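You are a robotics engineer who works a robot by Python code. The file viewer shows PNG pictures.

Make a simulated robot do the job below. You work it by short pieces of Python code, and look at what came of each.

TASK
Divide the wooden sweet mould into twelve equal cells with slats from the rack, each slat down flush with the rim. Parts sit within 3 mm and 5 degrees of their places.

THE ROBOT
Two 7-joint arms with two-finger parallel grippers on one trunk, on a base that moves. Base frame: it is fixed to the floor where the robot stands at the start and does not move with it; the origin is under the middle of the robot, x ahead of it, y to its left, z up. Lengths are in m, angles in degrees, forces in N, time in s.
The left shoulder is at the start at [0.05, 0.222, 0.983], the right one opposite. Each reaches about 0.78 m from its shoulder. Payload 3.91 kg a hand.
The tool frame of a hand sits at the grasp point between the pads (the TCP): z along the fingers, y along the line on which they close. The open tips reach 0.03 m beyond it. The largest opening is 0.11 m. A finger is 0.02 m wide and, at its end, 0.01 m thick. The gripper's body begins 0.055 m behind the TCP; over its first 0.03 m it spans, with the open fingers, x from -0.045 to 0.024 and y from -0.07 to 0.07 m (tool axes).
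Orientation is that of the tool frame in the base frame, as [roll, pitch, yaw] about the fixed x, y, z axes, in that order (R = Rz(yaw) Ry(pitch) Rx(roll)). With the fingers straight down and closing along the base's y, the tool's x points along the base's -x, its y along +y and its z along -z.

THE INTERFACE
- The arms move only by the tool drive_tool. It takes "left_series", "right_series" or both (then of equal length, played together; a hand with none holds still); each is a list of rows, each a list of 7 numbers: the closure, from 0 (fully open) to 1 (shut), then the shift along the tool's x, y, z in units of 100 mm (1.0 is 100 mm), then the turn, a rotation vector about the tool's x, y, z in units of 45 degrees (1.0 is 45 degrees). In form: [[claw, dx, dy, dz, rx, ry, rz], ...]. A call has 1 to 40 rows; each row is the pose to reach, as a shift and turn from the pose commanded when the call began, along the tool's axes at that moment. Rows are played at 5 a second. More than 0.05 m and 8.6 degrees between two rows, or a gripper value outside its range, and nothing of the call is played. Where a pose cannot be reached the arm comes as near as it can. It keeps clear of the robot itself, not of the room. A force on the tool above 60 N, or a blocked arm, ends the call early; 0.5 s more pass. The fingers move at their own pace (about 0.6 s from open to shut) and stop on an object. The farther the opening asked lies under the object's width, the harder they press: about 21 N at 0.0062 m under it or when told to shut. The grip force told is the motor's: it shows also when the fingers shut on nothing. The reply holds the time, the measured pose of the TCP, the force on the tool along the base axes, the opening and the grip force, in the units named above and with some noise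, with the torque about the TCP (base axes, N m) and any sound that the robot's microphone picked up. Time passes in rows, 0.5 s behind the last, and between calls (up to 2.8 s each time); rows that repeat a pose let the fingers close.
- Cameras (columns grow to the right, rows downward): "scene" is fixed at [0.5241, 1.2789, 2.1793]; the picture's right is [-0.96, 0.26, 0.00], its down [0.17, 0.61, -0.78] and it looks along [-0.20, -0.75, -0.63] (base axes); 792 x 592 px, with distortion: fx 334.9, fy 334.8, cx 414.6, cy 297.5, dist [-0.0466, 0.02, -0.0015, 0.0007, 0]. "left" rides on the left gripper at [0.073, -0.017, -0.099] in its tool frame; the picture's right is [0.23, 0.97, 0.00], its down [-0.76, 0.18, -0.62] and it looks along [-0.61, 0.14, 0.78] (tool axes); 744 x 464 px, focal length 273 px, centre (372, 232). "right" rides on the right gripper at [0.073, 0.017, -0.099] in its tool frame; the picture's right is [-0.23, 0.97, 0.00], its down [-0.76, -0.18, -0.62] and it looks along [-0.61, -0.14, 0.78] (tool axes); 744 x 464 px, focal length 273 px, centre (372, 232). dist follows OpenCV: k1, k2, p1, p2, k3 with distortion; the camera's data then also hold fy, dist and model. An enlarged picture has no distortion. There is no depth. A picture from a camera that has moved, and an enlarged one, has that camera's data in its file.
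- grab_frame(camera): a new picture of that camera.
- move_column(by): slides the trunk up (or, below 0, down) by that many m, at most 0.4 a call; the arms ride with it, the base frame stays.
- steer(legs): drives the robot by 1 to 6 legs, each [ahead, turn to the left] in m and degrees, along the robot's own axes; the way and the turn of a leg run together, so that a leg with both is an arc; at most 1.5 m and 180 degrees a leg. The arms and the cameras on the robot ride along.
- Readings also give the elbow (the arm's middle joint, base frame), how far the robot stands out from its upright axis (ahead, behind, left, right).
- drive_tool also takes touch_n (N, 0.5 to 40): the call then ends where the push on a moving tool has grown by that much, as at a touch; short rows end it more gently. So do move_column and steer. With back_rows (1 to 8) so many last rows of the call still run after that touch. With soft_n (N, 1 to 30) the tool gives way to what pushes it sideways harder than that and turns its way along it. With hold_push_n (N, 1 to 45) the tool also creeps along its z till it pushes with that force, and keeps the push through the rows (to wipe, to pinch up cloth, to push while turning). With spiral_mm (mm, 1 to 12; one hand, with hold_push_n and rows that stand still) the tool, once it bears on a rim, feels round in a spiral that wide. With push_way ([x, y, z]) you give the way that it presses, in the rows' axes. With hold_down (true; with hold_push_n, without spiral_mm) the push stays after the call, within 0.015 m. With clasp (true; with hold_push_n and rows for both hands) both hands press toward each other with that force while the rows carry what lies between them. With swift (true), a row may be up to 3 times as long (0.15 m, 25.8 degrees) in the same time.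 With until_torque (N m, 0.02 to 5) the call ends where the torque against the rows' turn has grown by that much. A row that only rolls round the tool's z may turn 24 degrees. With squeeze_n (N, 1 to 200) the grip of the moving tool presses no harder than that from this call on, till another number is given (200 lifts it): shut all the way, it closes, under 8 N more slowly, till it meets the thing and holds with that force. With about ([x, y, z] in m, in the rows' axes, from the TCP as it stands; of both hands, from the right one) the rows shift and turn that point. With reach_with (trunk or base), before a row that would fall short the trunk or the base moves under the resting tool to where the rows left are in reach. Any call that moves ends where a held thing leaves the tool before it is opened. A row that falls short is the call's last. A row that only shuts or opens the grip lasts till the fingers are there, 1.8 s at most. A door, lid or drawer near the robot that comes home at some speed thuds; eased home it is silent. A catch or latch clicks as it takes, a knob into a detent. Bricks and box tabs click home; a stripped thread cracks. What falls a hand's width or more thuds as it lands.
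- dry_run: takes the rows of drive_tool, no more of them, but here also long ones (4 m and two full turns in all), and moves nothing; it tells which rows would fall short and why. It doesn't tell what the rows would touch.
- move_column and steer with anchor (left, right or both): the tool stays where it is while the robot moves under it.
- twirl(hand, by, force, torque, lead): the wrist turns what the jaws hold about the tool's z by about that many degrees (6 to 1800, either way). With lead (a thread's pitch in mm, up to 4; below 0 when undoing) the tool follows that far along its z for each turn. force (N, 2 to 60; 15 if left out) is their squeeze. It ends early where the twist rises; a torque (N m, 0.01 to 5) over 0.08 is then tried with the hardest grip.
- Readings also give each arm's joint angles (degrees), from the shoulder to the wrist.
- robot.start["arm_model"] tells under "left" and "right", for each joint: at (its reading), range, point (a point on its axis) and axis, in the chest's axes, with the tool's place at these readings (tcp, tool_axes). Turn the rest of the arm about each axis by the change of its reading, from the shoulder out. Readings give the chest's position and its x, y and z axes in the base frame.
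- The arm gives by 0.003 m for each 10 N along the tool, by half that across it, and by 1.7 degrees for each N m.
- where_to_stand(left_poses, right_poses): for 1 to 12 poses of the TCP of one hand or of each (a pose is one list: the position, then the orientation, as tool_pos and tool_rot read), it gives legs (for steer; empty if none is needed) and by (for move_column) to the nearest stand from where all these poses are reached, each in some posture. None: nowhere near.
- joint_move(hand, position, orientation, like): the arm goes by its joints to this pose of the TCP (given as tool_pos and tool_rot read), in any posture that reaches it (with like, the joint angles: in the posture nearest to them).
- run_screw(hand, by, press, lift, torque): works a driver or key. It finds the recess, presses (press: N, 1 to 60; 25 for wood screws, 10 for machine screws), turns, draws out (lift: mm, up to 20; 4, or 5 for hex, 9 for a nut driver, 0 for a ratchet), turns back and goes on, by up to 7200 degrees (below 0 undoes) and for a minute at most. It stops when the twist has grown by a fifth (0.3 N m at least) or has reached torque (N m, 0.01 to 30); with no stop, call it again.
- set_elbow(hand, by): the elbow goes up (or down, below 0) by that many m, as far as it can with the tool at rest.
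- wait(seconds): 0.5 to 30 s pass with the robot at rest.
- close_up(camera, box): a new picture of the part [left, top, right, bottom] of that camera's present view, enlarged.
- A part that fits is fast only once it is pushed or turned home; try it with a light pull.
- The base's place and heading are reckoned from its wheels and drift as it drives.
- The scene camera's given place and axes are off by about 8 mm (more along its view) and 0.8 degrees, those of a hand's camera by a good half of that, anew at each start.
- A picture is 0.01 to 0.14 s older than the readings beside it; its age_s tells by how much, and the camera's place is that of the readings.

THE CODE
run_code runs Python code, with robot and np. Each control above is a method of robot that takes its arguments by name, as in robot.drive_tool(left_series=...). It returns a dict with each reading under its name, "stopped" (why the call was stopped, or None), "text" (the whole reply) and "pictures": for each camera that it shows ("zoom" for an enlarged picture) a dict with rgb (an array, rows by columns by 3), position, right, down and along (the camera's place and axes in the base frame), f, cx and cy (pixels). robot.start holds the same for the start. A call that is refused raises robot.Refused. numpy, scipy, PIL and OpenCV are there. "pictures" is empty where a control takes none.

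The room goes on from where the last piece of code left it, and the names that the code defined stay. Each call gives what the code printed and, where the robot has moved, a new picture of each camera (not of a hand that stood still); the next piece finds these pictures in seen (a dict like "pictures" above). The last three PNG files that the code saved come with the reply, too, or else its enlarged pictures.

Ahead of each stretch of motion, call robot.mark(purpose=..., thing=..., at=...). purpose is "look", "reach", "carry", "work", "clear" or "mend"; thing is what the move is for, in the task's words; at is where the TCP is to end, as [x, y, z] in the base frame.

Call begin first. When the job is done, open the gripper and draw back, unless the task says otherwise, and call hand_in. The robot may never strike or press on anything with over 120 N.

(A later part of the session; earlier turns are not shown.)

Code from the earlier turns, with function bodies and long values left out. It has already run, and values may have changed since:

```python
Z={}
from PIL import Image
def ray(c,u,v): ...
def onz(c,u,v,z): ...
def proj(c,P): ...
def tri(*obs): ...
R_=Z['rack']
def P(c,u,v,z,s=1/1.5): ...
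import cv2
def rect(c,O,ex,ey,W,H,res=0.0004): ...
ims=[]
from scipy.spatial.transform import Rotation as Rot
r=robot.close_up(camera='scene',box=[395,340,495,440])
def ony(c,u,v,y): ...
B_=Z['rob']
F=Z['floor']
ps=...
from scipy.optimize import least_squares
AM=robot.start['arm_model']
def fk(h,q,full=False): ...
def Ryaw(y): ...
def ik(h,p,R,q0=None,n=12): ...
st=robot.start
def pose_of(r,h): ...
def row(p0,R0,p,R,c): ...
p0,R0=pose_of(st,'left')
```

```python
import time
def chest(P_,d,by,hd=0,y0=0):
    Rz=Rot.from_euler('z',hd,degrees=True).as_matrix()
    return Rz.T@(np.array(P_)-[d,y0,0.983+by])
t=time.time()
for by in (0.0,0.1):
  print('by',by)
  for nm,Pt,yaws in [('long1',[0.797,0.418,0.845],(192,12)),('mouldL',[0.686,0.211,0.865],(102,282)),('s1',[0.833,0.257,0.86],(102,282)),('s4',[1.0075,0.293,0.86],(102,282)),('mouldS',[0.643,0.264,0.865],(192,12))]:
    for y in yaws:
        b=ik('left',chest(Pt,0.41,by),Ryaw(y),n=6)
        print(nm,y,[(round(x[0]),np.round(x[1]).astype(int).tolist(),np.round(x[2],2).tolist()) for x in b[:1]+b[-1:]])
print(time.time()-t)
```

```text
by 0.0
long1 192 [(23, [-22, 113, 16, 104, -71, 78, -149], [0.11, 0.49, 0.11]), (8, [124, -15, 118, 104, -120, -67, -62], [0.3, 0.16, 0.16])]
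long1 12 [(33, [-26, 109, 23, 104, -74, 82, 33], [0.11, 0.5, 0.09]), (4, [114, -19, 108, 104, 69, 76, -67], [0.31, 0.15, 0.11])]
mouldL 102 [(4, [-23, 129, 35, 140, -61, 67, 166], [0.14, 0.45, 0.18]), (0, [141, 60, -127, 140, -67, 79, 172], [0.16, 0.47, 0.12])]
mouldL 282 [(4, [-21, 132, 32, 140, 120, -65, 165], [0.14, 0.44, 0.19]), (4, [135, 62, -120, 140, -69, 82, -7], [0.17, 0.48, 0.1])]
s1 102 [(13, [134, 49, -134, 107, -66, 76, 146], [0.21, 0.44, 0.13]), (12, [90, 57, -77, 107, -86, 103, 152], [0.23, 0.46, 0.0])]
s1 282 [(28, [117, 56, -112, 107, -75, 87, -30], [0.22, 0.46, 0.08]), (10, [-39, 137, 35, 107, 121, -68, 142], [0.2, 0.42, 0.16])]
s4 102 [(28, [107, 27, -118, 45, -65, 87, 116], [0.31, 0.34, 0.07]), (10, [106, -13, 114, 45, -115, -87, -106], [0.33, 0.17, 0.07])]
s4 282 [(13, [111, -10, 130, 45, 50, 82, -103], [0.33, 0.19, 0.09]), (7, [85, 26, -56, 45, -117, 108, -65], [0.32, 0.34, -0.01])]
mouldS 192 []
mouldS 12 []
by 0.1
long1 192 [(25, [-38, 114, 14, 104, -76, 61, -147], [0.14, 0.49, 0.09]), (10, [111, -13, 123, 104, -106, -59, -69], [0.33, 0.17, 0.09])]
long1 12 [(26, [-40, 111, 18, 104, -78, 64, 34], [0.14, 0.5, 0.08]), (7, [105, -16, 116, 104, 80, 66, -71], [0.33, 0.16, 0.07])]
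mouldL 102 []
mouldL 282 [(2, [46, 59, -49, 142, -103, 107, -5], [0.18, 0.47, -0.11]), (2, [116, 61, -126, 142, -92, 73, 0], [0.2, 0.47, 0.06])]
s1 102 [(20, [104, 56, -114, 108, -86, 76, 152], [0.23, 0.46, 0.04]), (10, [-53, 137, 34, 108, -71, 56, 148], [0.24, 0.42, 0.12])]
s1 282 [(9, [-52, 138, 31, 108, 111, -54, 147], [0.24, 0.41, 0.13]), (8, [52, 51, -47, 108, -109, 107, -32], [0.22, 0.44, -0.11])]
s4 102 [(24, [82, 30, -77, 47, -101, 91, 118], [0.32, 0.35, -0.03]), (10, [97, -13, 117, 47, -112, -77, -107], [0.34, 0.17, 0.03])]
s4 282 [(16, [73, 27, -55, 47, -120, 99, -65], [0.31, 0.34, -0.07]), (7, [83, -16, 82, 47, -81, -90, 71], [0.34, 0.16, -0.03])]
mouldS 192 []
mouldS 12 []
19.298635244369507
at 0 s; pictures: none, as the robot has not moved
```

```python
def rv(a,t):
    K=np.array([[0,-a[2],a[1]],[a[2],0,-a[0]],[-a[1],a[0],0]]);return np.eye(3)+np.sin(t)*K+(1-np.cos(t))*K@K
AR={h:dict(p=np.array(AM[h]['point']),a=np.array(AM[h]['axis'])/np.linalg.norm(AM[h]['axis'],axis=1)[:,None],at=np.array(AM[h]['at']),lo=np.array(AM[h]['range'])[:,0],hi=np.array(AM[h]['range'])[:,1],tcp=np.array(AM[h]['tcp']),T=np.array(AM[h]['tool_axes']).T) for h in AM}
def fkj(h,q):
    m=AR[h];R=np.eye(3);t=np.zeros(3);ps=np.zeros((7,3));ax=np.zeros((7,3))
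    for i in range(7):
        ps[i]=R@m['p'][i]+t;ax[i]=R@m['a'][i]
        Ri=rv(m['a'][i],np.radians(q[i]-m['at'][i]));t=R@(m['p'][i]-Ri@m['p'][i])+t;R=R@Ri
    p=R@m['tcp']+t
    return p,R@m['T'],np.vstack([np.cross(ax,p-ps).T,ax.T]),ps
def ik2(h,p,R,q0,it=40):
    m=AR[h];q=np.array(q0,float)
    for k in range(it):
        a,b,J,ps=fkj(h,q)
        e=np.r_[p-a,Rot.from_matrix(R@b.T).as_rotvec()]
        Ji=J.T@np.linalg.inv(J@J.T+1e-5*np.eye(6))
        g=np.exp(-(q-m['lo'])/12)-np.exp(-(m['hi']-q)/12); g[3]=0
        g[1]-=np.exp(-(90-q[1])/12)
        dq=np.degrees(Ji@e)+(np.eye(7)-Ji@J)@g*25*(k<it-4)
        q=np.clip(q+dq*min(1,15/max(1e-9,np.abs(dq).max())),m['lo'],m['hi'])
    a,b,J,ps=fkj(h,q)
    err=np.linalg.norm(p-a)+0.2*np.linalg.norm(Rot.from_matrix(R@b.T).as_rotvec())
    return (np.min(np.minimum(q-m['lo'],m['hi']-q)) if err<0.001 else -err*1000),q,ps[3]
def uv(u,v,z,a=11.8):
    a=np.radians(a);return np.array([u*np.cos(a)-v*np.sin(a),u*np.sin(a)+v*np.cos(a),z])
tg=[('long1',uv(.865,.247,.845),192),('mL',uv(.715,.067,.865),282),('mLh',uv(.715,.067,.95),282),('s4',uv(1.047,.082,.86),282),('s4h',uv(1.047,.082,.93),282),('mS1',uv(.684,.127,.865),192),('mS1h',uv(.684,.127,.94),192),('mS3',uv(.684,.007,.865),192)]
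for (x,y,hd,by) in [(0.39,0,0,0),(0.39,0,0,-0.08),(0.39,0,0,0.2),(0.36,0.06,-20,0),(0.36,0.06,-20,-0.08),(0.39,-0.1,0,0),(0.44,-0.15,0,0),(0.44,-0.15,0,-0.08),(0.28,0,0,0.05)]:
    out=[]
    for n,Pt,yw in tg:
        mg,q,el=ik2('left',chest(Pt,x,by,hd,y),Ryaw(yw-hd),[105,45,-100,100,-80,90,-30 if yw==282 else 60])
        out.append(f'{n}:{mg:.0f}(e{q[3]:.0f})')
    print((x,y,hd,by),' '.join(out))
```

```text
(0.39, 0, 0, 0) long1:20(e99) mL:8(e136) mLh:16(e128) s4:22(e29) s4h:-29(e2) mS1:0(e144) mS1h:8(e136) mS3:7(e137)
(0.39, 0, 0, -0.08) long1:12(e94) mL:15(e129) mLh:11(e117) s4:-8(e19) s4h:-31(e17) mS1:8(e136) mS1h:4(e125) mS3:14(e130)
(0.39, 0, 0, 0.2) long1:26(e93) mL:13(e131) mLh:7(e137) s4:-1(e4) s4h:28(e30) mS1:5(e139) mS1h:-9(e144) mS3:11(e133)
(0.36, 0.06, -20, 0) long1:15(e112) mL:0(e144) mLh:9(e135) s4:24(e58) s4h:17(e52) mS1:-70(e144) mS1h:-2(e144) mS3:1(e143)
(0.36, 0.06, -20, -0.08) long1:0(e107) mL:8(e136) mLh:4(e123) s4:16(e50) s4h:9(e36) mS1:0(e144) mS1h:-33(e131) mS3:9(e135)
(0.39, -0.1, 0, 0) long1:7(e83) mL:11(e133) mLh:7(e125) s4:-13(e17) s4h:-26(e17) mS1:8(e136) mS1h:-16(e129) mS3:5(e139)
(0.44, -0.15, 0, 0) long1:-7(e83) mL:7(e137) mLh:-29(e129) s4:22(e37) s4h:15(e25) mS1:5(e136) mS1h:-47(e129) mS3:-22(e144)
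(0.44, -0.15, 0, -0.08) long1:-10(e78) mL:-22(e130) mLh:-86(e117) s4:13(e22) s4h:-21(e17) mS1:-52(e129) mS1h:-175(e115) mS3:2(e138)
(0.28, 0, 0, 0.05) long1:16(e69) mL:31(e113) mLh:26(e109) s4:-109(e17) s4h:-113(e17) mS1:22(e122) mS1h:21(e119) mS3:29(e115)
at 0 s; pictures: none, as the robot has not moved
```

```python
def Rt(yaw,tilt=0): return Ryaw(yaw)@Rot.from_euler('y',tilt,degrees=True).as_matrix()
print(Rt(192,20)[:,2])
for tl in (0,20):
  tg=[('s3',uv(.975,.082,.86),282),('s4',uv(1.047,.082,.86),282),('s4h',uv(1.047,.082,.93),282),('mS1',uv(.684,.127,.865),192),('mS2',uv(.684,.067,.865),192),('mS2h',uv(.684,.067,.94),192),('mS3',uv(.684,.007,.865),192),('mS3h',uv(.684,.007,.94),192)]
  for (x,y,hd,by) in [(0.40,0,0,0.04),(0.40,0,0,0.08),(0.41,0,0,0.08)]:
    out=[]
    for n,Pt,yw in tg:
        mg,q,el=ik2('left',chest(Pt,x,by,hd,y),Rt(yw-hd,tl),[105,45,-100,100,-80,90,-30 if yw==282 else -90])
        out.append(f'{n}:{mg:.0f}(e{q[3]:.0f})')
    print(tl,(x,y,hd,by),' '.join(out),np.round(q),el)
by=0.07
for n,Pt,yw in [('view',uv(.68,.13,1.02),192),('long1',uv(.865,.247,.845),192),('long1h',uv(.865,.247,.93),192),('mL',uv(.715,.067,.865),282),('s1',uv(.868,.082,.86),282),('mS1',uv(.684,.127,.865),192)]:
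    mg,q,el=ik2('left',chest(Pt,0.28,by),Rt(yw),[105,45,-100,100,-80,90,-30 if yw==282 else -90]);print(n,round(mg),np.round(q),el)
for yw in (102,282):
  for n,Pt in [('long2',uv(.603,-.407,.845)),('long2h',uv(.603,-.407,.95)),('mL',uv(.653,.067,.865)),('mLh',uv(.653,.067,.95))]:
    mg,q,el=ik2('right',chest(Pt,0.28,by),Rt(yw),[105,25,-80,100,-60,100,-97+(yw-180)]);print(yw,n,round(mg),np.round(q),el)
p0,R0=pose_of(st,'right')
off=np.array([0.28,0,by])
for yw in (102,282):
    print(yw,robot.dry_run(right_series=[row(p0,R0,p-off,Rt(yw),0) for p in [uv(.603,-.407,.97),uv(.603,-.407,.845),uv(.603,-.407,.95),uv(.653,.067,.95),uv(.653,.067,.865)]])['text'])
```

```text
[-0.3345 -0.0711 -0.9397]
0 (0.4, 0, 0, 0.04) s3:30(e74) s4:27(e40) s4h:20(e35) mS1:-33(e144) mS2:-19(e144) mS2h:3(e141) mS3:3(e141) mS3h:8(e136) [ 126.   48. -100.  136.  -61.   85.  -83.] [0.2246 0.4318 0.1207]
0 (0.4, 0, 0, 0.08) s3:33(e74) s4:30(e41) s4h:24(e39) mS1:-39(e144) mS2:-24(e144) mS2h:-4(e144) mS3:2(e142) mS3h:4(e140) [ 119.   48. -102.  140.  -70.   82.  -80.] [0.2377 0.4321 0.0984]
0 (0.41, 0, 0, 0.08) s3:33(e78) s4:31(e47) s4h:25(e45) mS1:-57(e144) mS2:-43(e144) mS2h:-21(e144) mS3:0(e144) mS3h:3(e141) [ 119.   49. -101.  141.  -70.   82.  -79.] [0.2365 0.4328 0.0992]
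20 (0.4, 0, 0, 0.04) s3:37(e75) s4:32(e42) s4h:25(e37) mS1:10(e134) mS2:11(e133) mS2h:14(e130) mS3:15(e129) mS3h:19(e125) [ 121.   48. -104.  125.  -48.   88.  -95.] [0.2344 0.4319 0.1049]
20 (0.4, 0, 0, 0.08) s3:41(e75) s4:35(e42) s4h:29(e41) mS1:10(e134) mS2:11(e133) mS2h:12(e132) mS3:15(e129) mS3h:16(e128) [ 114.   49. -104.  128.  -55.   85.  -94.] [0.244  0.4341 0.0803]
20 (0.41, 0, 0, 0.08) s3:42(e78) s4:36(e48) s4h:30(e47) mS1:7(e137) mS2:9(e135) mS2h:10(e134) mS3:13(e131) mS3h:14(e130) [ 114.   50. -103.  130.  -55.   85.  -92.] [0.2417 0.4366 0.0792]
view 17 [ 136.   62. -113.  115.  -64.   98. -117.] [0.1658 0.475  0.1079]
long1 16 [  95.   56. -102.   69.  -85.   84. -156.] [0.2318 0.4585 0.011 ]
long1h 15 [ 108.   55. -107.   67.  -80.   92. -157.] [0.2301 0.4542 0.0521]
mL 31 [ 104.   52. -106.  113.  -84.   82.  -19.] [0.2425 0.4463 0.0415]
s1 32 [  98.   37. -105.   69.  -81.   83.  -47.] [0.2968 0.3872 0.0292]
mS1 21 [ 105.   67. -107.  123.  -87.   84. -113.] [0.1829 0.4876 0.0301]
102 long2 29 [ 101.   64. -107.  115.  -89.   82.  -52.] [ 0.1957 -0.4815  0.0226]
102 long2h 24 [ 121.   62. -111.  113.  -74.   91.  -54.] [ 0.1867 -0.4764  0.0753]
102 mL 0 [ 95. -23. -95.  65. -83.  86. -14.] [ 0.3153 -0.0876  0.0214]
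102 mLh -4 [110. -23. -95.  62. -67.  88. -18.] [ 0.3    -0.0876  0.0914]
282 long2 29 [ 101.   64. -107.  115.  -88.   82.  128.] [ 0.1957 -0.4814  0.0235]
282 long2h 24 [ 122.   62. -112.  113.  -74.   91.  126.] [ 0.1865 -0.4762  0.0764]
282 mL -10 [ 101.  -23. -101.   65.  -74.   80.  165.] [ 0.3123 -0.0879  0.0459]
282 mLh -14 [ 117.  -23. -102.   62.  -58.   82.  160.] [ 0.2899 -0.088   0.1156]
102 every row is in reach
282 right hand would fall short: row 1, 2, 3, 4, 5 (row 1: joint 6, 7 at its end (1 is at the shoulder); short by 0.119 m and 39.0 degrees; another posture of the arm reaches the last pose; with reach_with the robot looks for a place from which the rows are in reach)
at 0 s; pictures: scene
```

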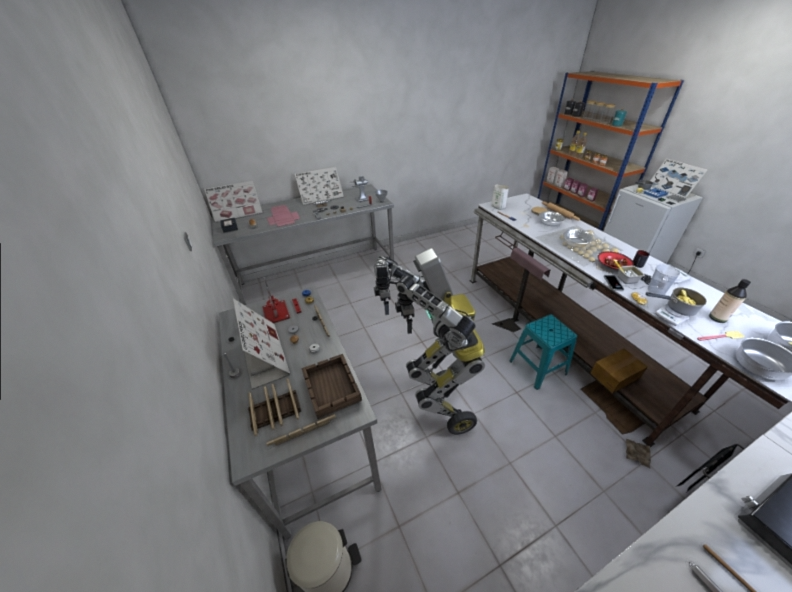

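```python
LOG=[]
def show(r,hs=('left','right')):
    print('t',r.get('time'),'stopped:',r.get('stopped'),'base',r.get('robot x, y, heading'),'chest',r.get('chest position'))
    for h in hs:
        if h+'_tool_pos' in r: print(h,r[h+'_tool_pos'],r[h+'_tool_rot'],'F',r[h+'_wrist_force'],'T',r[h+'_wrist_torque'],'w',r[h+'_width'],r[h+'_gripper_force'],'q',r[h+'_joint angles'],'el',r[h+'_elbow'])
robot.mark(purpose='reach',thing='long slats (stand at the table)',at=[0.53,0.236,1.23])
r=robot.move_column(by=0.07);show(r)
r=robot.steer(legs=[[0.27,6]]);print(r['text']);last=r
```

```text
t 1.4 stopped: None base [0.0015, -0.0028, -0.1] chest [-0.0004, -0.0003, 1.052]
left [0.2803, 0.1953, 1.2294] [-180.0, 0.0, 180.0] F [0.7, 0.4, -0.1] T [-0.01, 0.02, 0.03] w 0.1102 0.0 q [-6.7, 145.3, 52.8, 92.1, -27.6, 110.4, -133.8] el [0.0923, 0.3806, 1.3021]
right [0.3398, -0.0321, 1.1585] [-180.0, 0.0, 179.9] F [0.1, 0.4, 0.2] T [0.01, 0.02, -0.03] w 0.1098 0.1 q [123.0, 15.8, -72.9, 86.0, -56.8, 115.0, -97.1] el [0.2898, -0.2866, 1.2176]
time: 3.6
left_tool_pos: [0.5324, 0.2372, 1.2295]
left_tool_rot: [180.0, 0.0, -173.8]
left_wrist_force: [-0.3, -0.8, 0.5]
left_wrist_torque: [0.01, 0.0, 0.02]
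left_width: 0.1102
left_gripper_force: 0.1
left_joint angles: [-6.7, 145.4, 52.9, 92.0, -27.6, 110.5, -133.8]
left_elbow: [0.3214, 0.3998, 1.3096]
right_tool_pos: [0.6143, 0.0177, 1.1587]
right_tool_rot: [180.0, 0.0, -174.0]
right_wrist_force: [0.1, -0.5, -0.4]
right_wrist_torque: [0.0, 0.05, -0.02]
right_width: 0.1098
right_gripper_force: 0.1
right_joint angles: [123.1, 15.7, -72.8, 85.8, -56.8, 115.2, -97.2]
right_elbow: [0.5894, -0.2389, 1.2171]
trunk travel left (down, up): [-0.295, 0.188]
robot x, y, heading: [0.2726, 0.0161, 6.1]
stands out: [0.385, 0.293, 0.453, 0.35]
chest position: [0.273, 0.0142, 1.0534]
chest axes: [[0.9944, 0.1057, -0.0002], [-0.1057, 0.9944, -0.0001], [0.0002, 0.0001, 1.0]]
at 4 s; pictures: scene, right, left
```

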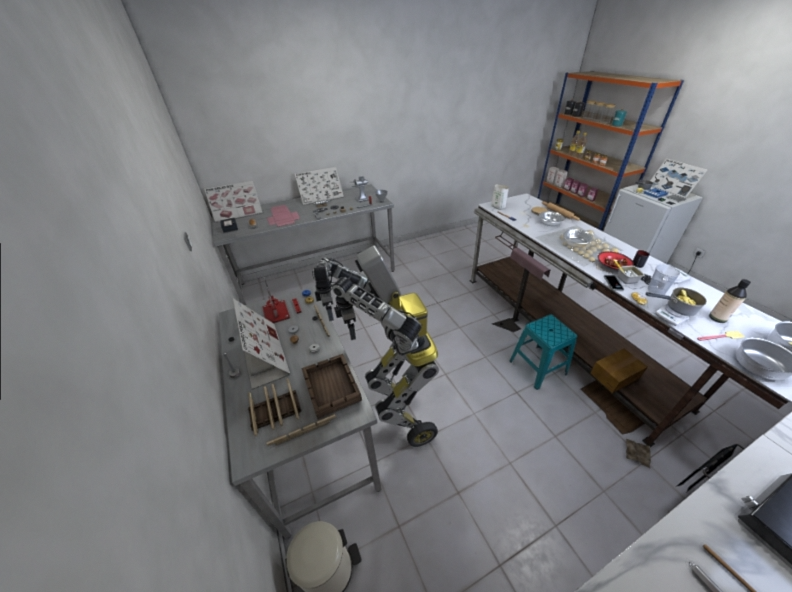

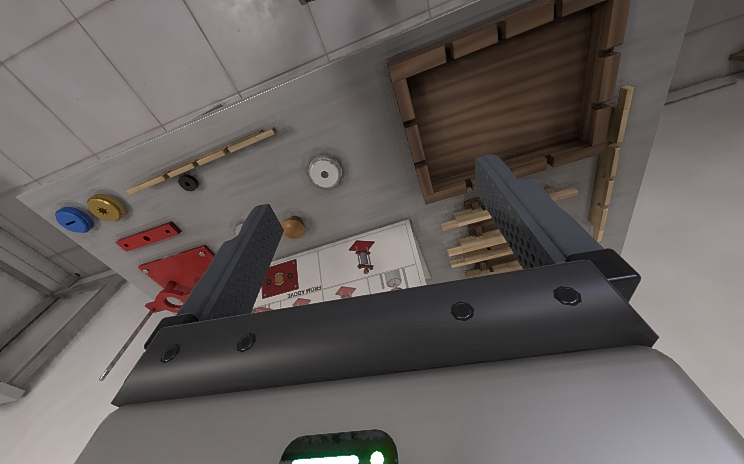

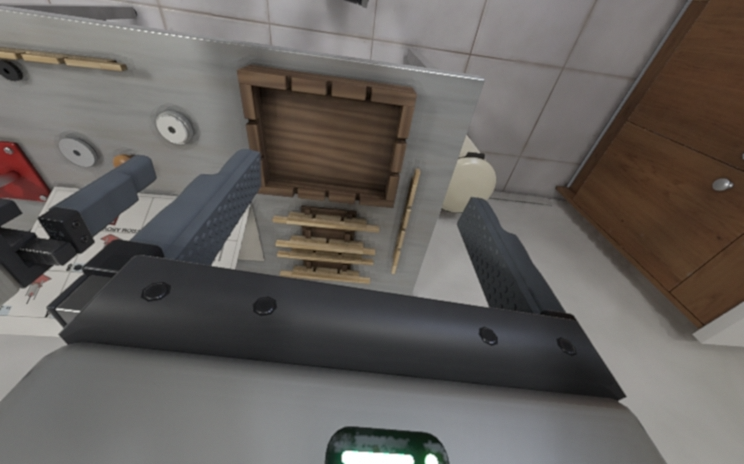

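```python
V={}
def mosaic(cam,name,S=4,ymax=348,xr=(0,744)):
    W,H=744*S,ymax*S
    out=np.zeros((H,W,3),np.uint8);tw,th=744//S,464//S
    base=robot.grab_frame(camera=cam);c0=base['pictures'][cam];poses=[]
    for y0 in range(0,ymax,th):
        for x0 in range(0,744,tw):
            if x0+tw<=xr[0] or x0>=xr[1]: continue
            z=robot.close_up(camera=cam,box=[x0,y0,x0+tw,y0+th])['pictures']['zoom']
            poses.append(np.r_[z['position'],z['right'],z['down'],z['along']])
            ox=int(round(372*S-z['cx']));oy=int(round(232*S-z['cy']))
            assert abs(z['f']-273*S)<0.6 and abs(372*S-z['cx']-ox)<0.11,(z['f'],z['cx'],z['cy'])
            hh=min(464,H-oy)
            out[oy:oy+hh,ox:ox+744]=z['rgb'][:hh]
    m=np.mean(poses,0)
    c=dict(rgb=out,position=m[:3],right=m[3:6],down=m[6:9],along=m[9:12],f=273.0*S,cx=372.0*S,cy=232.0*S,cam=cam,sd=np.std(poses,0).max())
    V[name]=c;return c
def crop(c,box,fn,scale=1):
    im=Image.fromarray(c['rgb']).crop(box)
    if scale!=1: im=im.resize((int(im.width*scale),int(im.height*scale)),Image.LANCZOS)
    im.save(fn)
a=mosaic('left','L1');b=mosaic('right','R1')
print(a['sd'],b['sd']);print(robot.grab_frame(camera='left')['text'])
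crop(a,(900,200,1900,1200),'a.png');crop(b,(1500,0,2650,1150),'b.png');crop(b,(400,400,1500,900),'c.png')
```

```text
2.220446049250313e-16 2.220446049250313e-16
taken
at 4 s; pictures: a.png, b.png, c.png
```

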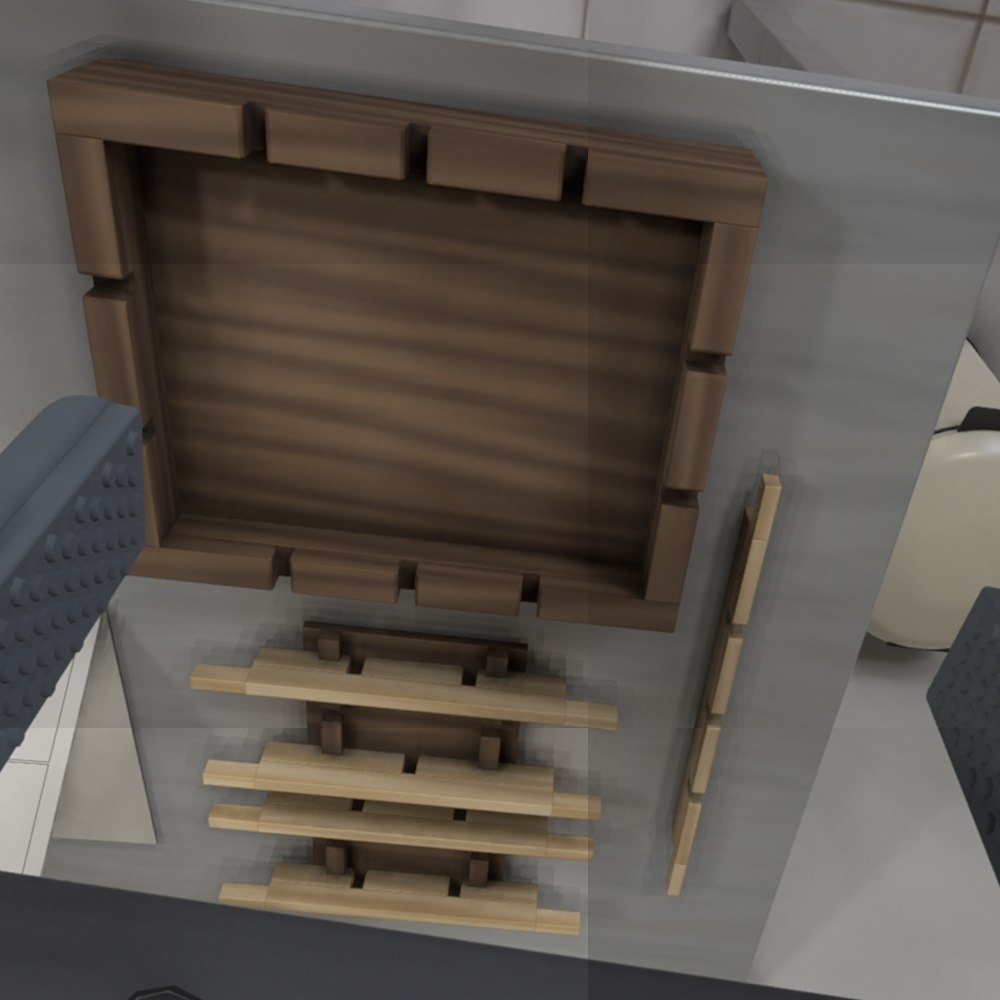

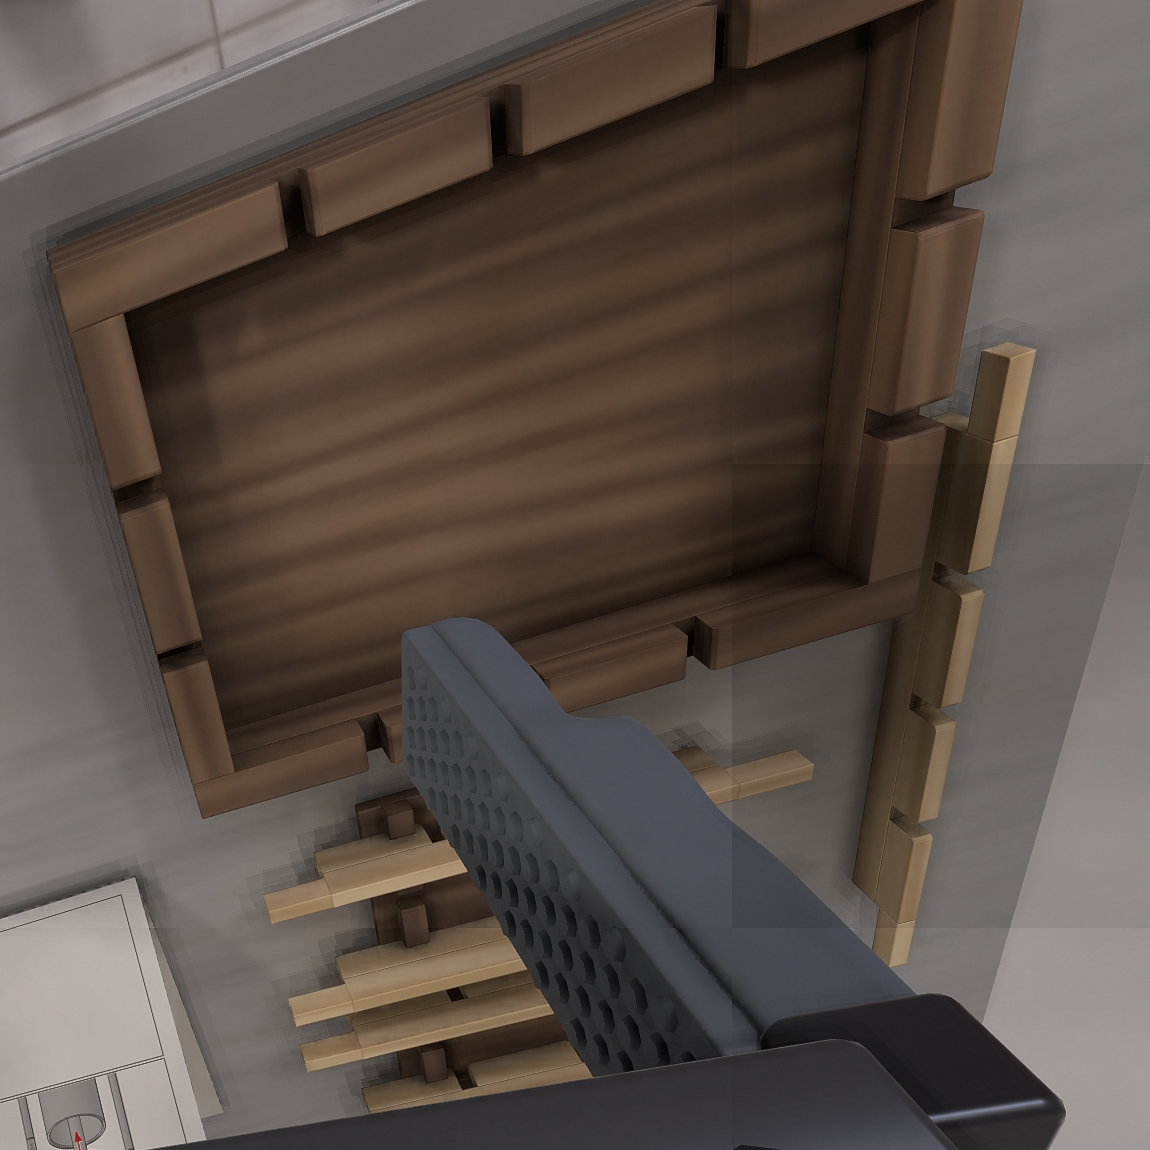

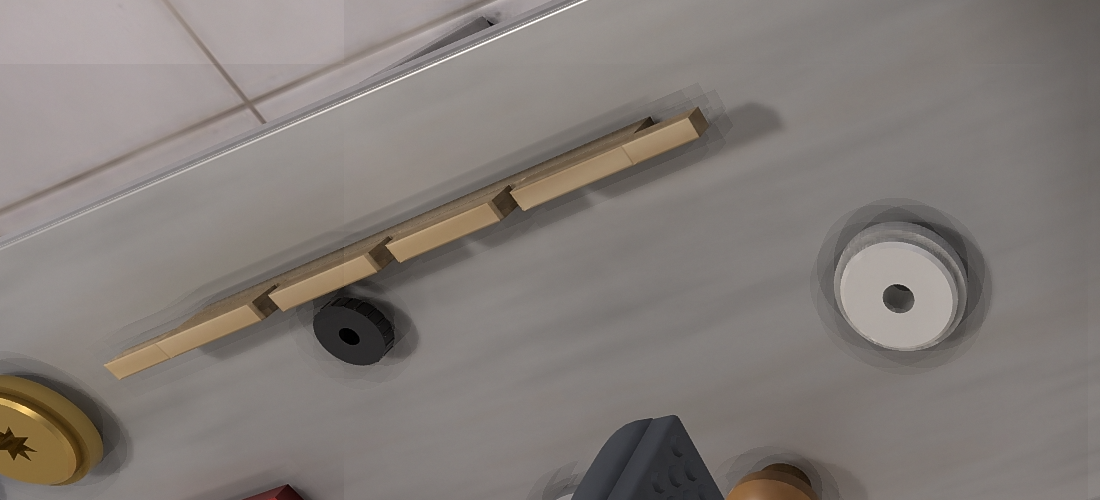

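```python
L=V['L1'];Rr=V['R1']
def l(x,y): return (L,x+900,y+200)
def rr(x,y): return (Rr,x+1500,y)
for n,a_,b_ in [('outer near -v',l(48,81),rr(49,257)),('inner near -v',l(104,139),rr(124,313)),('inner far -v',l(161,547),rr(233,771)),('inner far +v',l(644,599),rr(868,584)),('long1 tip',l(781,486),rr(1036,349)),('long1 far',l(679,895),rr(905,965)),('s1 -v',l(191,688),rr(273,923)),('s1 +v',l(616,730),rr(814,778))]:
    print(n,*tri(a_,b_))
print('long2',onz(Rr,400+114,400+372,0.838),onz(Rr,400+693,400+125,0.838),onz(Rr,400+349,400+336,0.81))
crop(L,(0,100,900,500),'a.png')
```

```text
outer near -v [0.5916 0.0405 0.8537] [0.0002, 0.0002]
inner near -v [0.6075 0.0626 0.8542] [0.0029, 0.0029]
inner far -v [0.7834 0.1007 0.856 ] [0.0031, 0.0031]
inner far +v [0.731  0.3346 0.8585] [0.0022, 0.0022]
long1 tip [0.6626 0.3823 0.8316] [0.0021, 0.0021]
long1 far [0.9505 0.4439 0.8364] [0.0034, 0.0034]
s1 -v [0.8738 0.1226 0.848 ] [0.0037, 0.0037]
s1 +v [0.8256 0.3543 0.8448] [0.0024, 0.0024]
long2 [ 0.7324 -0.4294  0.838 ] [ 0.6598 -0.1387  0.838 ] [ 0.7409 -0.3398  0.81  ]
at 4 s; pictures: a.png
```

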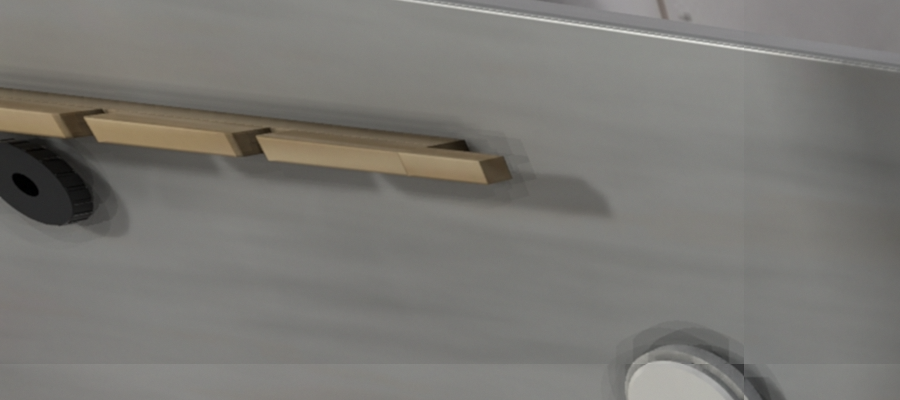

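```python
from scipy.spatial.transform import Slerp
def cur(h): return pose_of(last,h)
GR={'left':0.0,'right':0.0}
def claw(w): return float(np.clip(1-w/0.11,0,1))
def path(h,wps,n=None,vmax=0.04,wmax=7.0,grip=None,ease=True,start=None):
    # wps: list of (p,R); corners get rounded; returns rows
    p0,R0=start or cur(h)
    Ps=[p0]+[np.array(w[0],float) for w in wps];Rs=[R0]+[w[1] for w in wps]
    seg=[max(np.linalg.norm(Ps[i+1]-Ps[i])/vmax,np.degrees(Rot.from_matrix(Rs[i].T@Rs[i+1]).magnitude())/wmax,1e-3) for i in range(len(wps))]
    T=np.r_[0,np.cumsum(seg)];sl=Slerp(T,Rot.from_matrix(np.array(Rs)))
    if n is None: n=max(1,int(np.ceil(T[-1]*(1.2 if ease else 1)+(0.5 if ease else 0))))
    x=np.arange(1,n+1)/n
    if ease:
        e=0.17;vm=1/(1-e);s=np.where(x<e,vm*x*x/2/e,np.where(x>1-e,1-vm*(1-x)**2/2/e,vm*(x-e/2)))
    else: s=x
    rows=[]
    for k,si in enumerate(s):
        t=min(si*T[-1],T[-1]);p=np.array([np.interp(t,T,[q[j] for q in Ps]) for j in range(3)])
        g=GR[h] if grip is None else GR[h]+(grip-GR[h])*min(1,(k+1)/max(1,0.6*n))
        rows.append(row(p0,R0,p,sl(t).as_matrix(),g))
    return rows
def go(left=None,right=None,gl=None,gr=None,kw={},dry=False,**pk):
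    global last
    a={h:(w,g) for h,w,g in (('left',left,gl),('right',right,gr)) if w is not None}
    n=pk.pop('n',None) or max(len(path(h,w,grip=g,**pk)) for h,(w,g) in a.items())
    S={h+'_series':path(h,w,n=n,grip=g,**pk) for h,(w,g) in a.items()}
    t=robot.dry_run(**S)['text']
    if dry or 'every row is in reach' not in t:
        print('DRY',n,t);return None
    r=robot.drive_tool(**S,**kw);last=r
    for h,(w,g) in a.items():
        if g is not None: GR[h]=g
    show(r,tuple(a));return r
robot.mark(purpose='reach',thing='long slat on the right',at=[0.66,-0.18,1.05])
go(right=[([0.66,-0.18,1.05],Rt(140))])
tp=[0.665,0.29,1.03]
mg,q,el=ik2('left',chest(tp,0.273,0.07,6.1,0.0142),Rt(192-6.1),[120,55,-110,110,-70,95,-120]);print(mg,q)
robot.mark(purpose='reach',thing='long slat on the left',at=tp)
r=robot.joint_move(hand='left',position=tp,orientation=[180,0,-168],like=[float(x) for x in q]);last=r;show(r)
```

```text
t 5.9 stopped: None base [0.2743, 0.0143, 6.2] chest [0.2735, 0.0142, 1.0531]
right [0.6597, -0.1802, 1.0513] [-179.9, 0.0, 139.9] F [0.5, -0.4, 0.1] T [-0.04, 0.0, 0.0] w 0.1098 0.2 q [130.1, 55.3, -101.2, 110.7, -60.9, 102.7, -77.4] el [0.5159, -0.4189, 1.1679]
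20.30166457561839 [ 131.4979   48.4007 -112.9058  100.5079  -62.3414   94.6983 -126.3572]
t 11.7 stopped: None base [0.2743, 0.0143, 6.2] chest [0.2735, 0.0141, 1.0509]
left [0.6641, 0.2889, 1.0285] [-179.7, -0.3, -168.0] F [-0.3, -0.7, 1.0] T [0.02, -0.01, 0.0] w 0.1102 0.0 q [131.1, 48.6, -112.2, 100.3, -62.3, 95.2, -126.4] el [0.4378, 0.468, 1.1847]
right [0.6593, -0.18, 1.0513] [179.8, 0.0, 140.1] F [0.9, -0.1, -0.8] T [-0.02, -0.01, 0.01] w 0.1098 0.1 q [131.2, 55.3, -102.5, 110.7, -60.5, 102.1, -77.9] el [0.5129, -0.419, 1.1701]
at 12 s; pictures: scene, right, left
```

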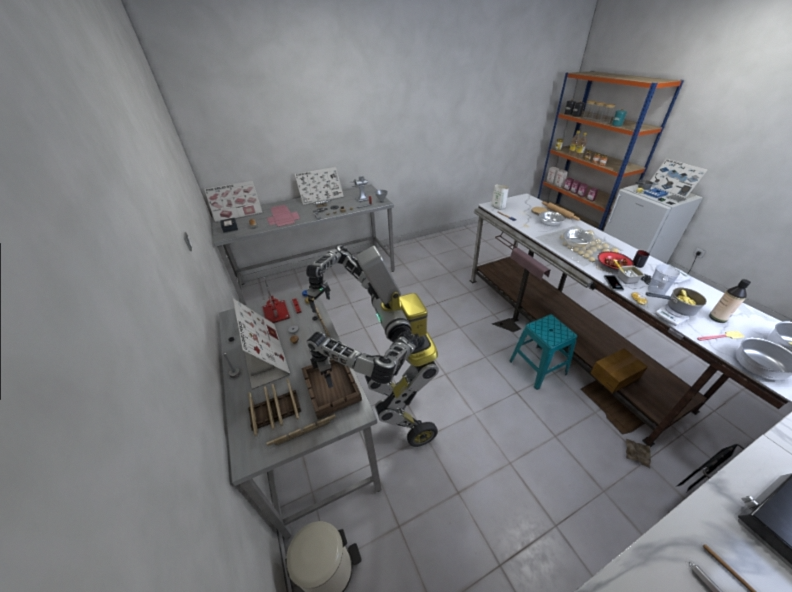

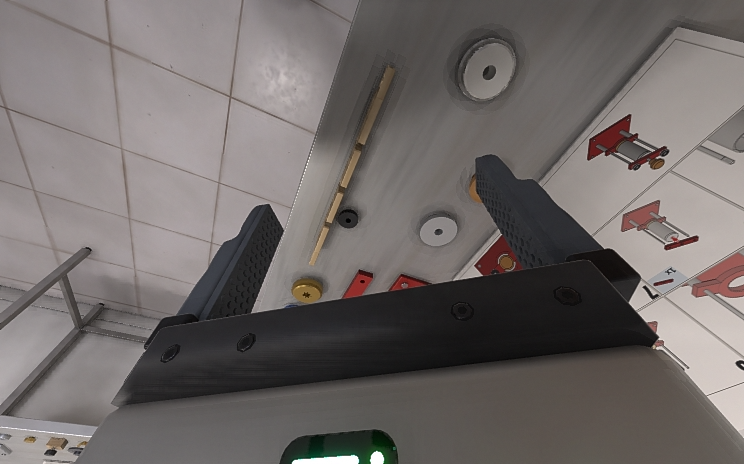

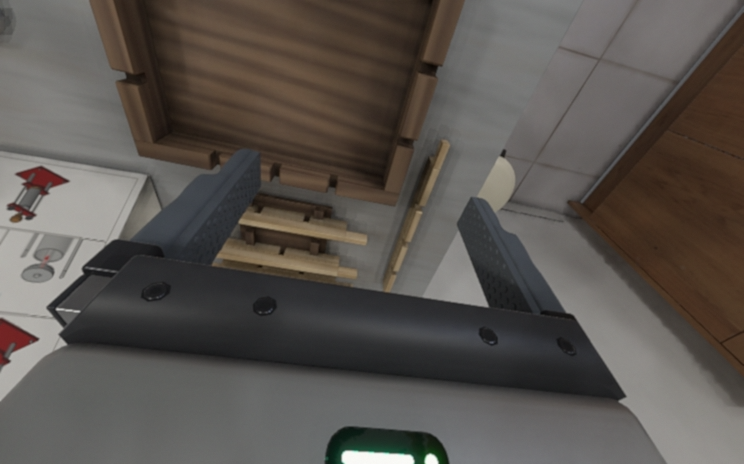

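```python
mosaic('left','L2');mosaic('right','R2')
robot.mark(purpose='reach',thing='both long slats',at=[0.8065,0.413,0.95])
go(left=[([0.8065,0.413,0.95],Rt(192.1))],right=[([0.696,-0.284,0.96],Rt(104))],gl=claw(0.07),gr=claw(0.07))
mosaic('left','L3');mosaic('right','R3')
crop(V['L2'],(300,0,2000,1250),'a.png',0.8);crop(V['L3'],(500,0,2200,1250),'b.png',0.8);crop(V['R3'],(800,0,2300,1250),'c.png',0.8)
```

```text
t 13.7 stopped: None base [0.2742, 0.0143, 6.2] chest [0.2727, 0.0143, 1.0524]
left [0.8079, 0.4141, 0.9523] [179.4, 0.2, -168.1] F [0.2, -0.2, 0.0] T [0.02, 0.03, -0.03] w 0.07 0.0 q [110.4, 36.4, -114.5, 52.7, -70.5, 90.7, -161.3] el [0.5194, 0.4287, 1.1311]
right [0.6986, -0.2825, 0.9602] [-179.8, -0.1, 103.9] F [0.2, -0.2, -0.1] T [-0.01, 0.01, -0.05] w 0.0697 0.0 q [123.4, 70.5, -110.7, 108.5, -76.2, 97.0, -60.9] el [0.4763, -0.4627, 1.1108]
at 14 s; pictures: scene, right, left, a.png, b.png, c.png
```

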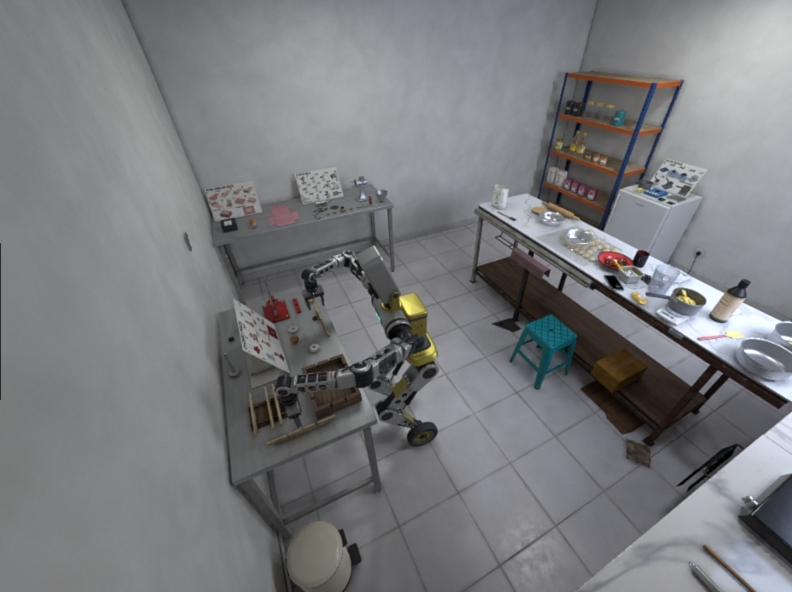

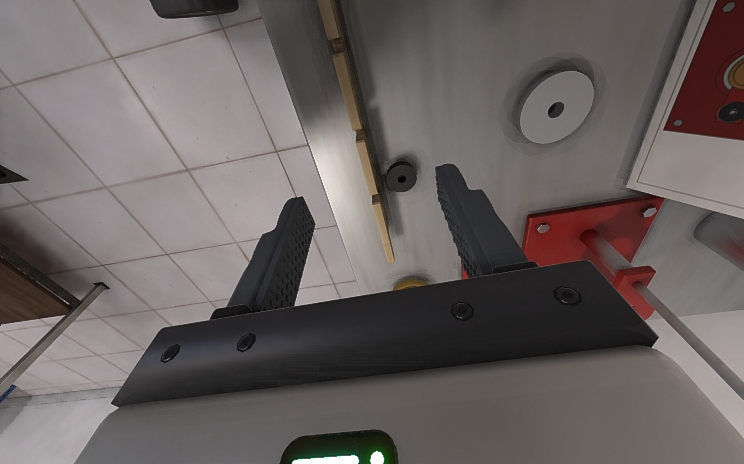

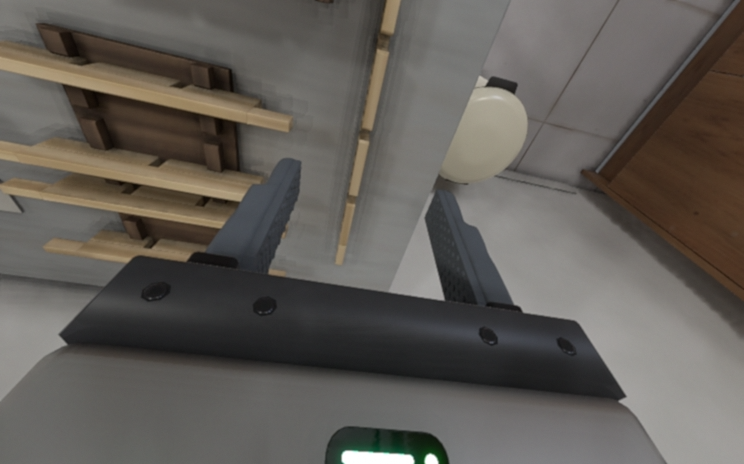

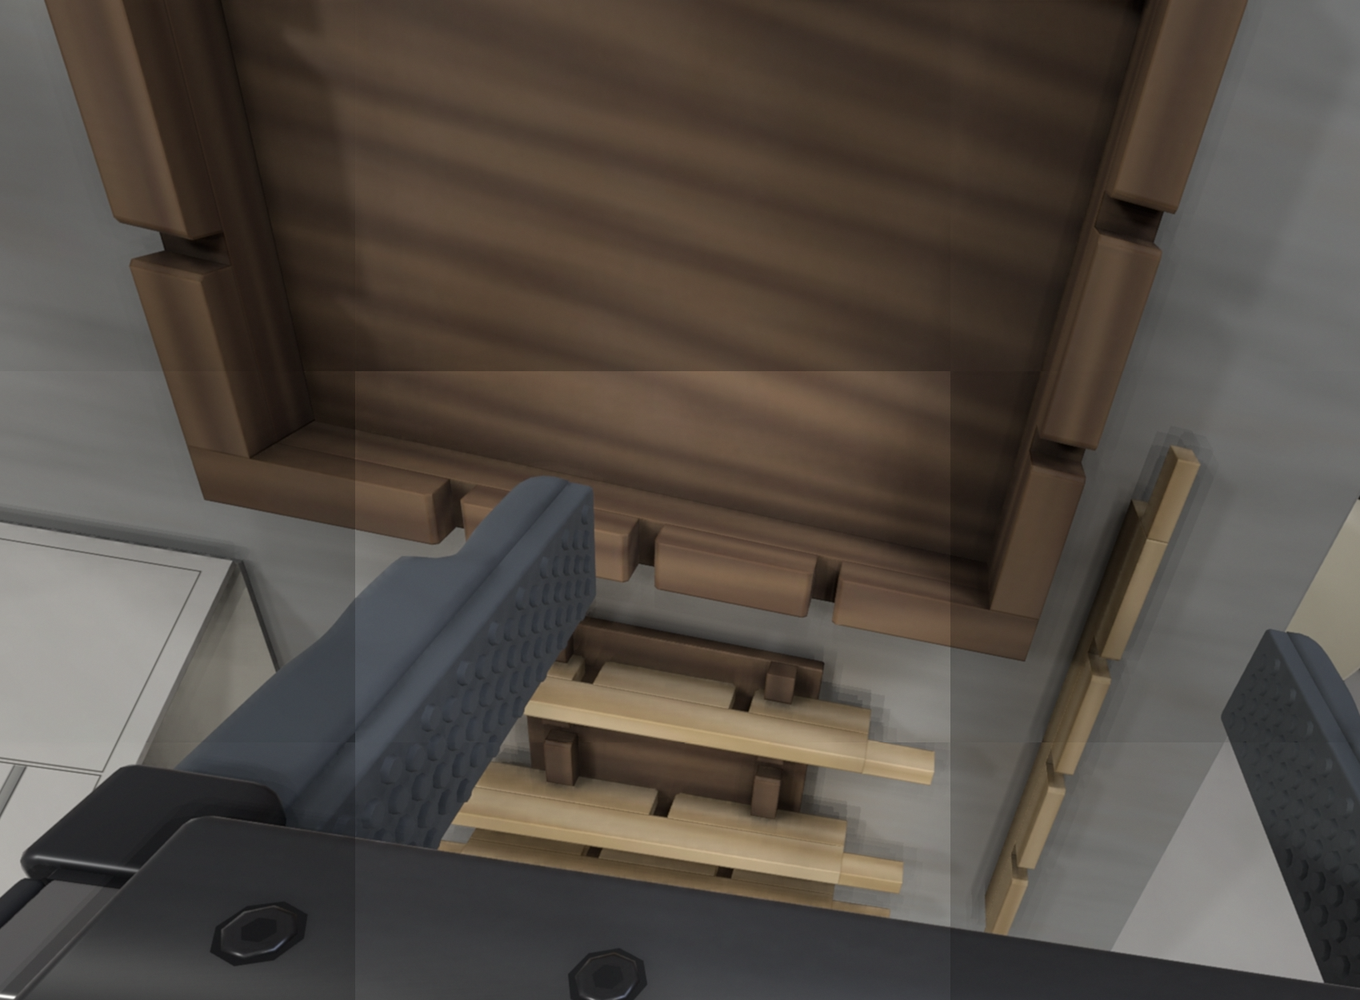

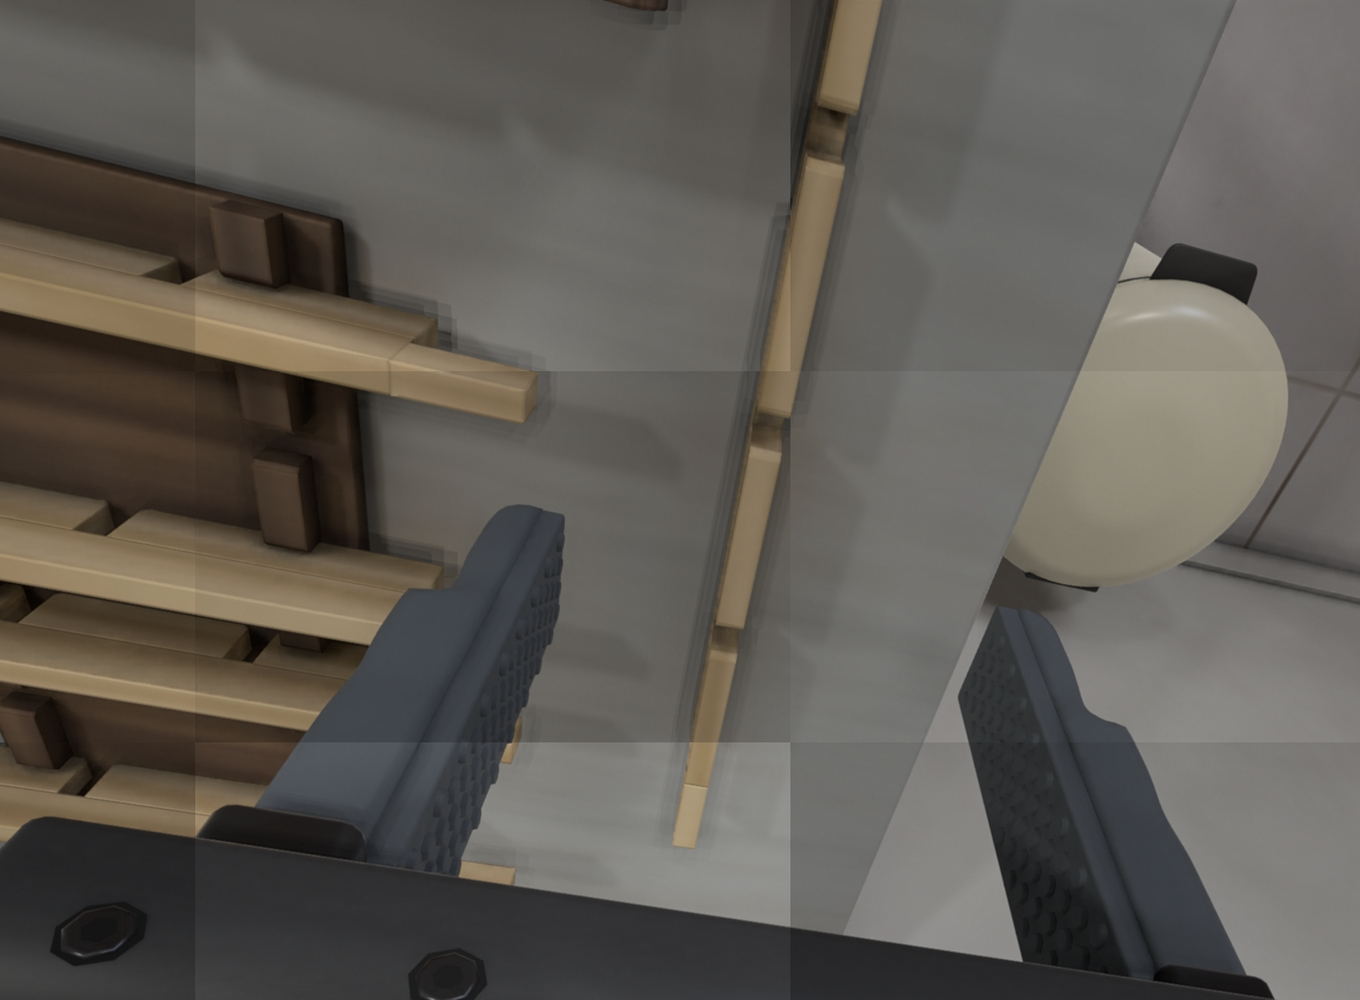

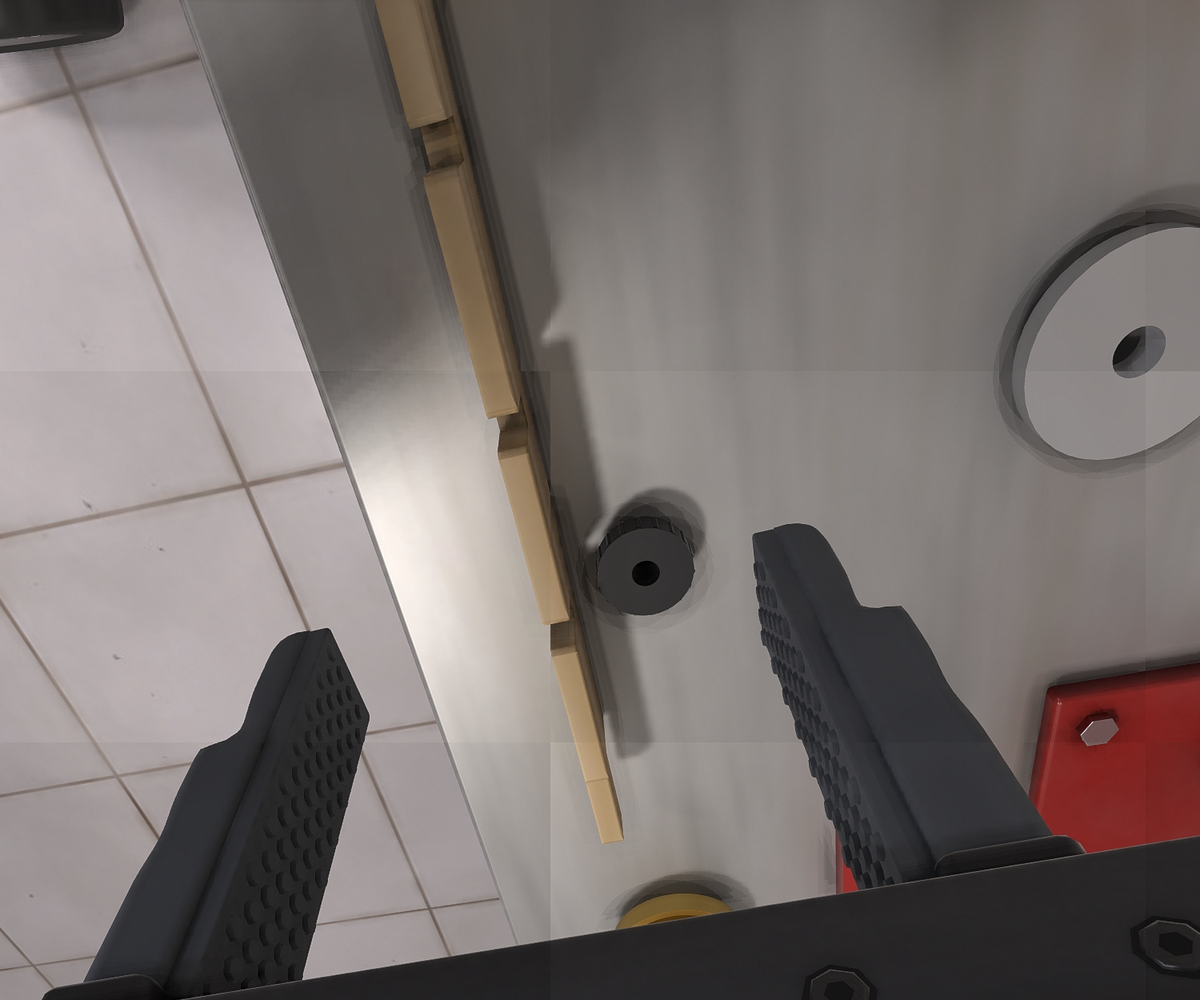

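```python
def camR(c): return np.array([c['right'],c['down'],c['along']]).T
for r_ in (st,last):
    for h in ('left','right'):
        c=r_['pictures'][h];p,R=pose_of(r_,h)
        print(h,R.T@(c['position']-p),(R.T@camR(c)).T.ravel(),c['age_s'])
for h,n in (('left','L3'),('right','R3')):
    print(last['pictures'][h]['position'],V[n]['position'],last['pictures'][h]['along'],V[n]['along'])
print(robot.grab_frame(camera='left').keys())
def sheet(items,fn,half=40,sc=4,cols=5):
    from PIL import ImageDraw
    n=len(items);rows=(n+cols-1)//cols;S=2*half*sc
    out=Image.new('RGB',(cols*S,rows*S))
    for i,(c,u,v,*lab) in enumerate(items):
        u0,v0=int(round(u))-half,int(round(v))-half
        a=np.array(Image.fromarray(c['rgb']).crop((u0,v0,u0+2*half,v0+2*half)).resize((S,S),Image.BICUBIC)).astype(float)
        lo,hi=np.percentile(a,0.5),np.percentile(a,99.5);a=np.clip((a-lo)/(hi-lo+1e-6),0,1)**0.8*255
        im=Image.fromarray(a.astype(np.uint8));d=ImageDraw.Draw(im)
        x,y=(u-u0)*sc,(v-v0)*sc
        d.line([x-14,y,x-4,y],fill='red');d.line([x+4,y,x+14,y],fill='red');d.line([x,y-14,x,y-4],fill='red');d.line([x,y+4,x,y+14],fill='red')
        d.text((3,3),f'{i} {lab[0] if lab else ""} {u:.0f},{v:.0f}',fill='cyan');d.rectangle([0,0,S-1,S-1],outline='white')
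        out.paste(im,((i%cols)*S,(i//cols)*S))
    out.save(fn)
crop(V['R2'],(1100,100,2200,1200),'a.png')
crop(V['R1'],(800,500,2300,1250),'b.png')
```

```text
left [ 0.0742 -0.018  -0.0987] [ 0.2272  0.9739  0.0001 -0.7616  0.1778 -0.6233 -0.607   0.1415  0.782 ] 0.037
right [ 0.0715  0.0172 -0.0995] [-0.2278  0.9737 -0.0024 -0.7612 -0.1796 -0.6232 -0.6072 -0.1401  0.7821] 0.038
Traceback (most recent call last):
  File "code17", line 5, in <module>
    c=r_['pictures'][h];p,R=pose_of(r_,h)
      ~~~~~~~~~~~~~~^^^
KeyError: 'left'
at 14 s; pictures: none, as the robot has not moved
```

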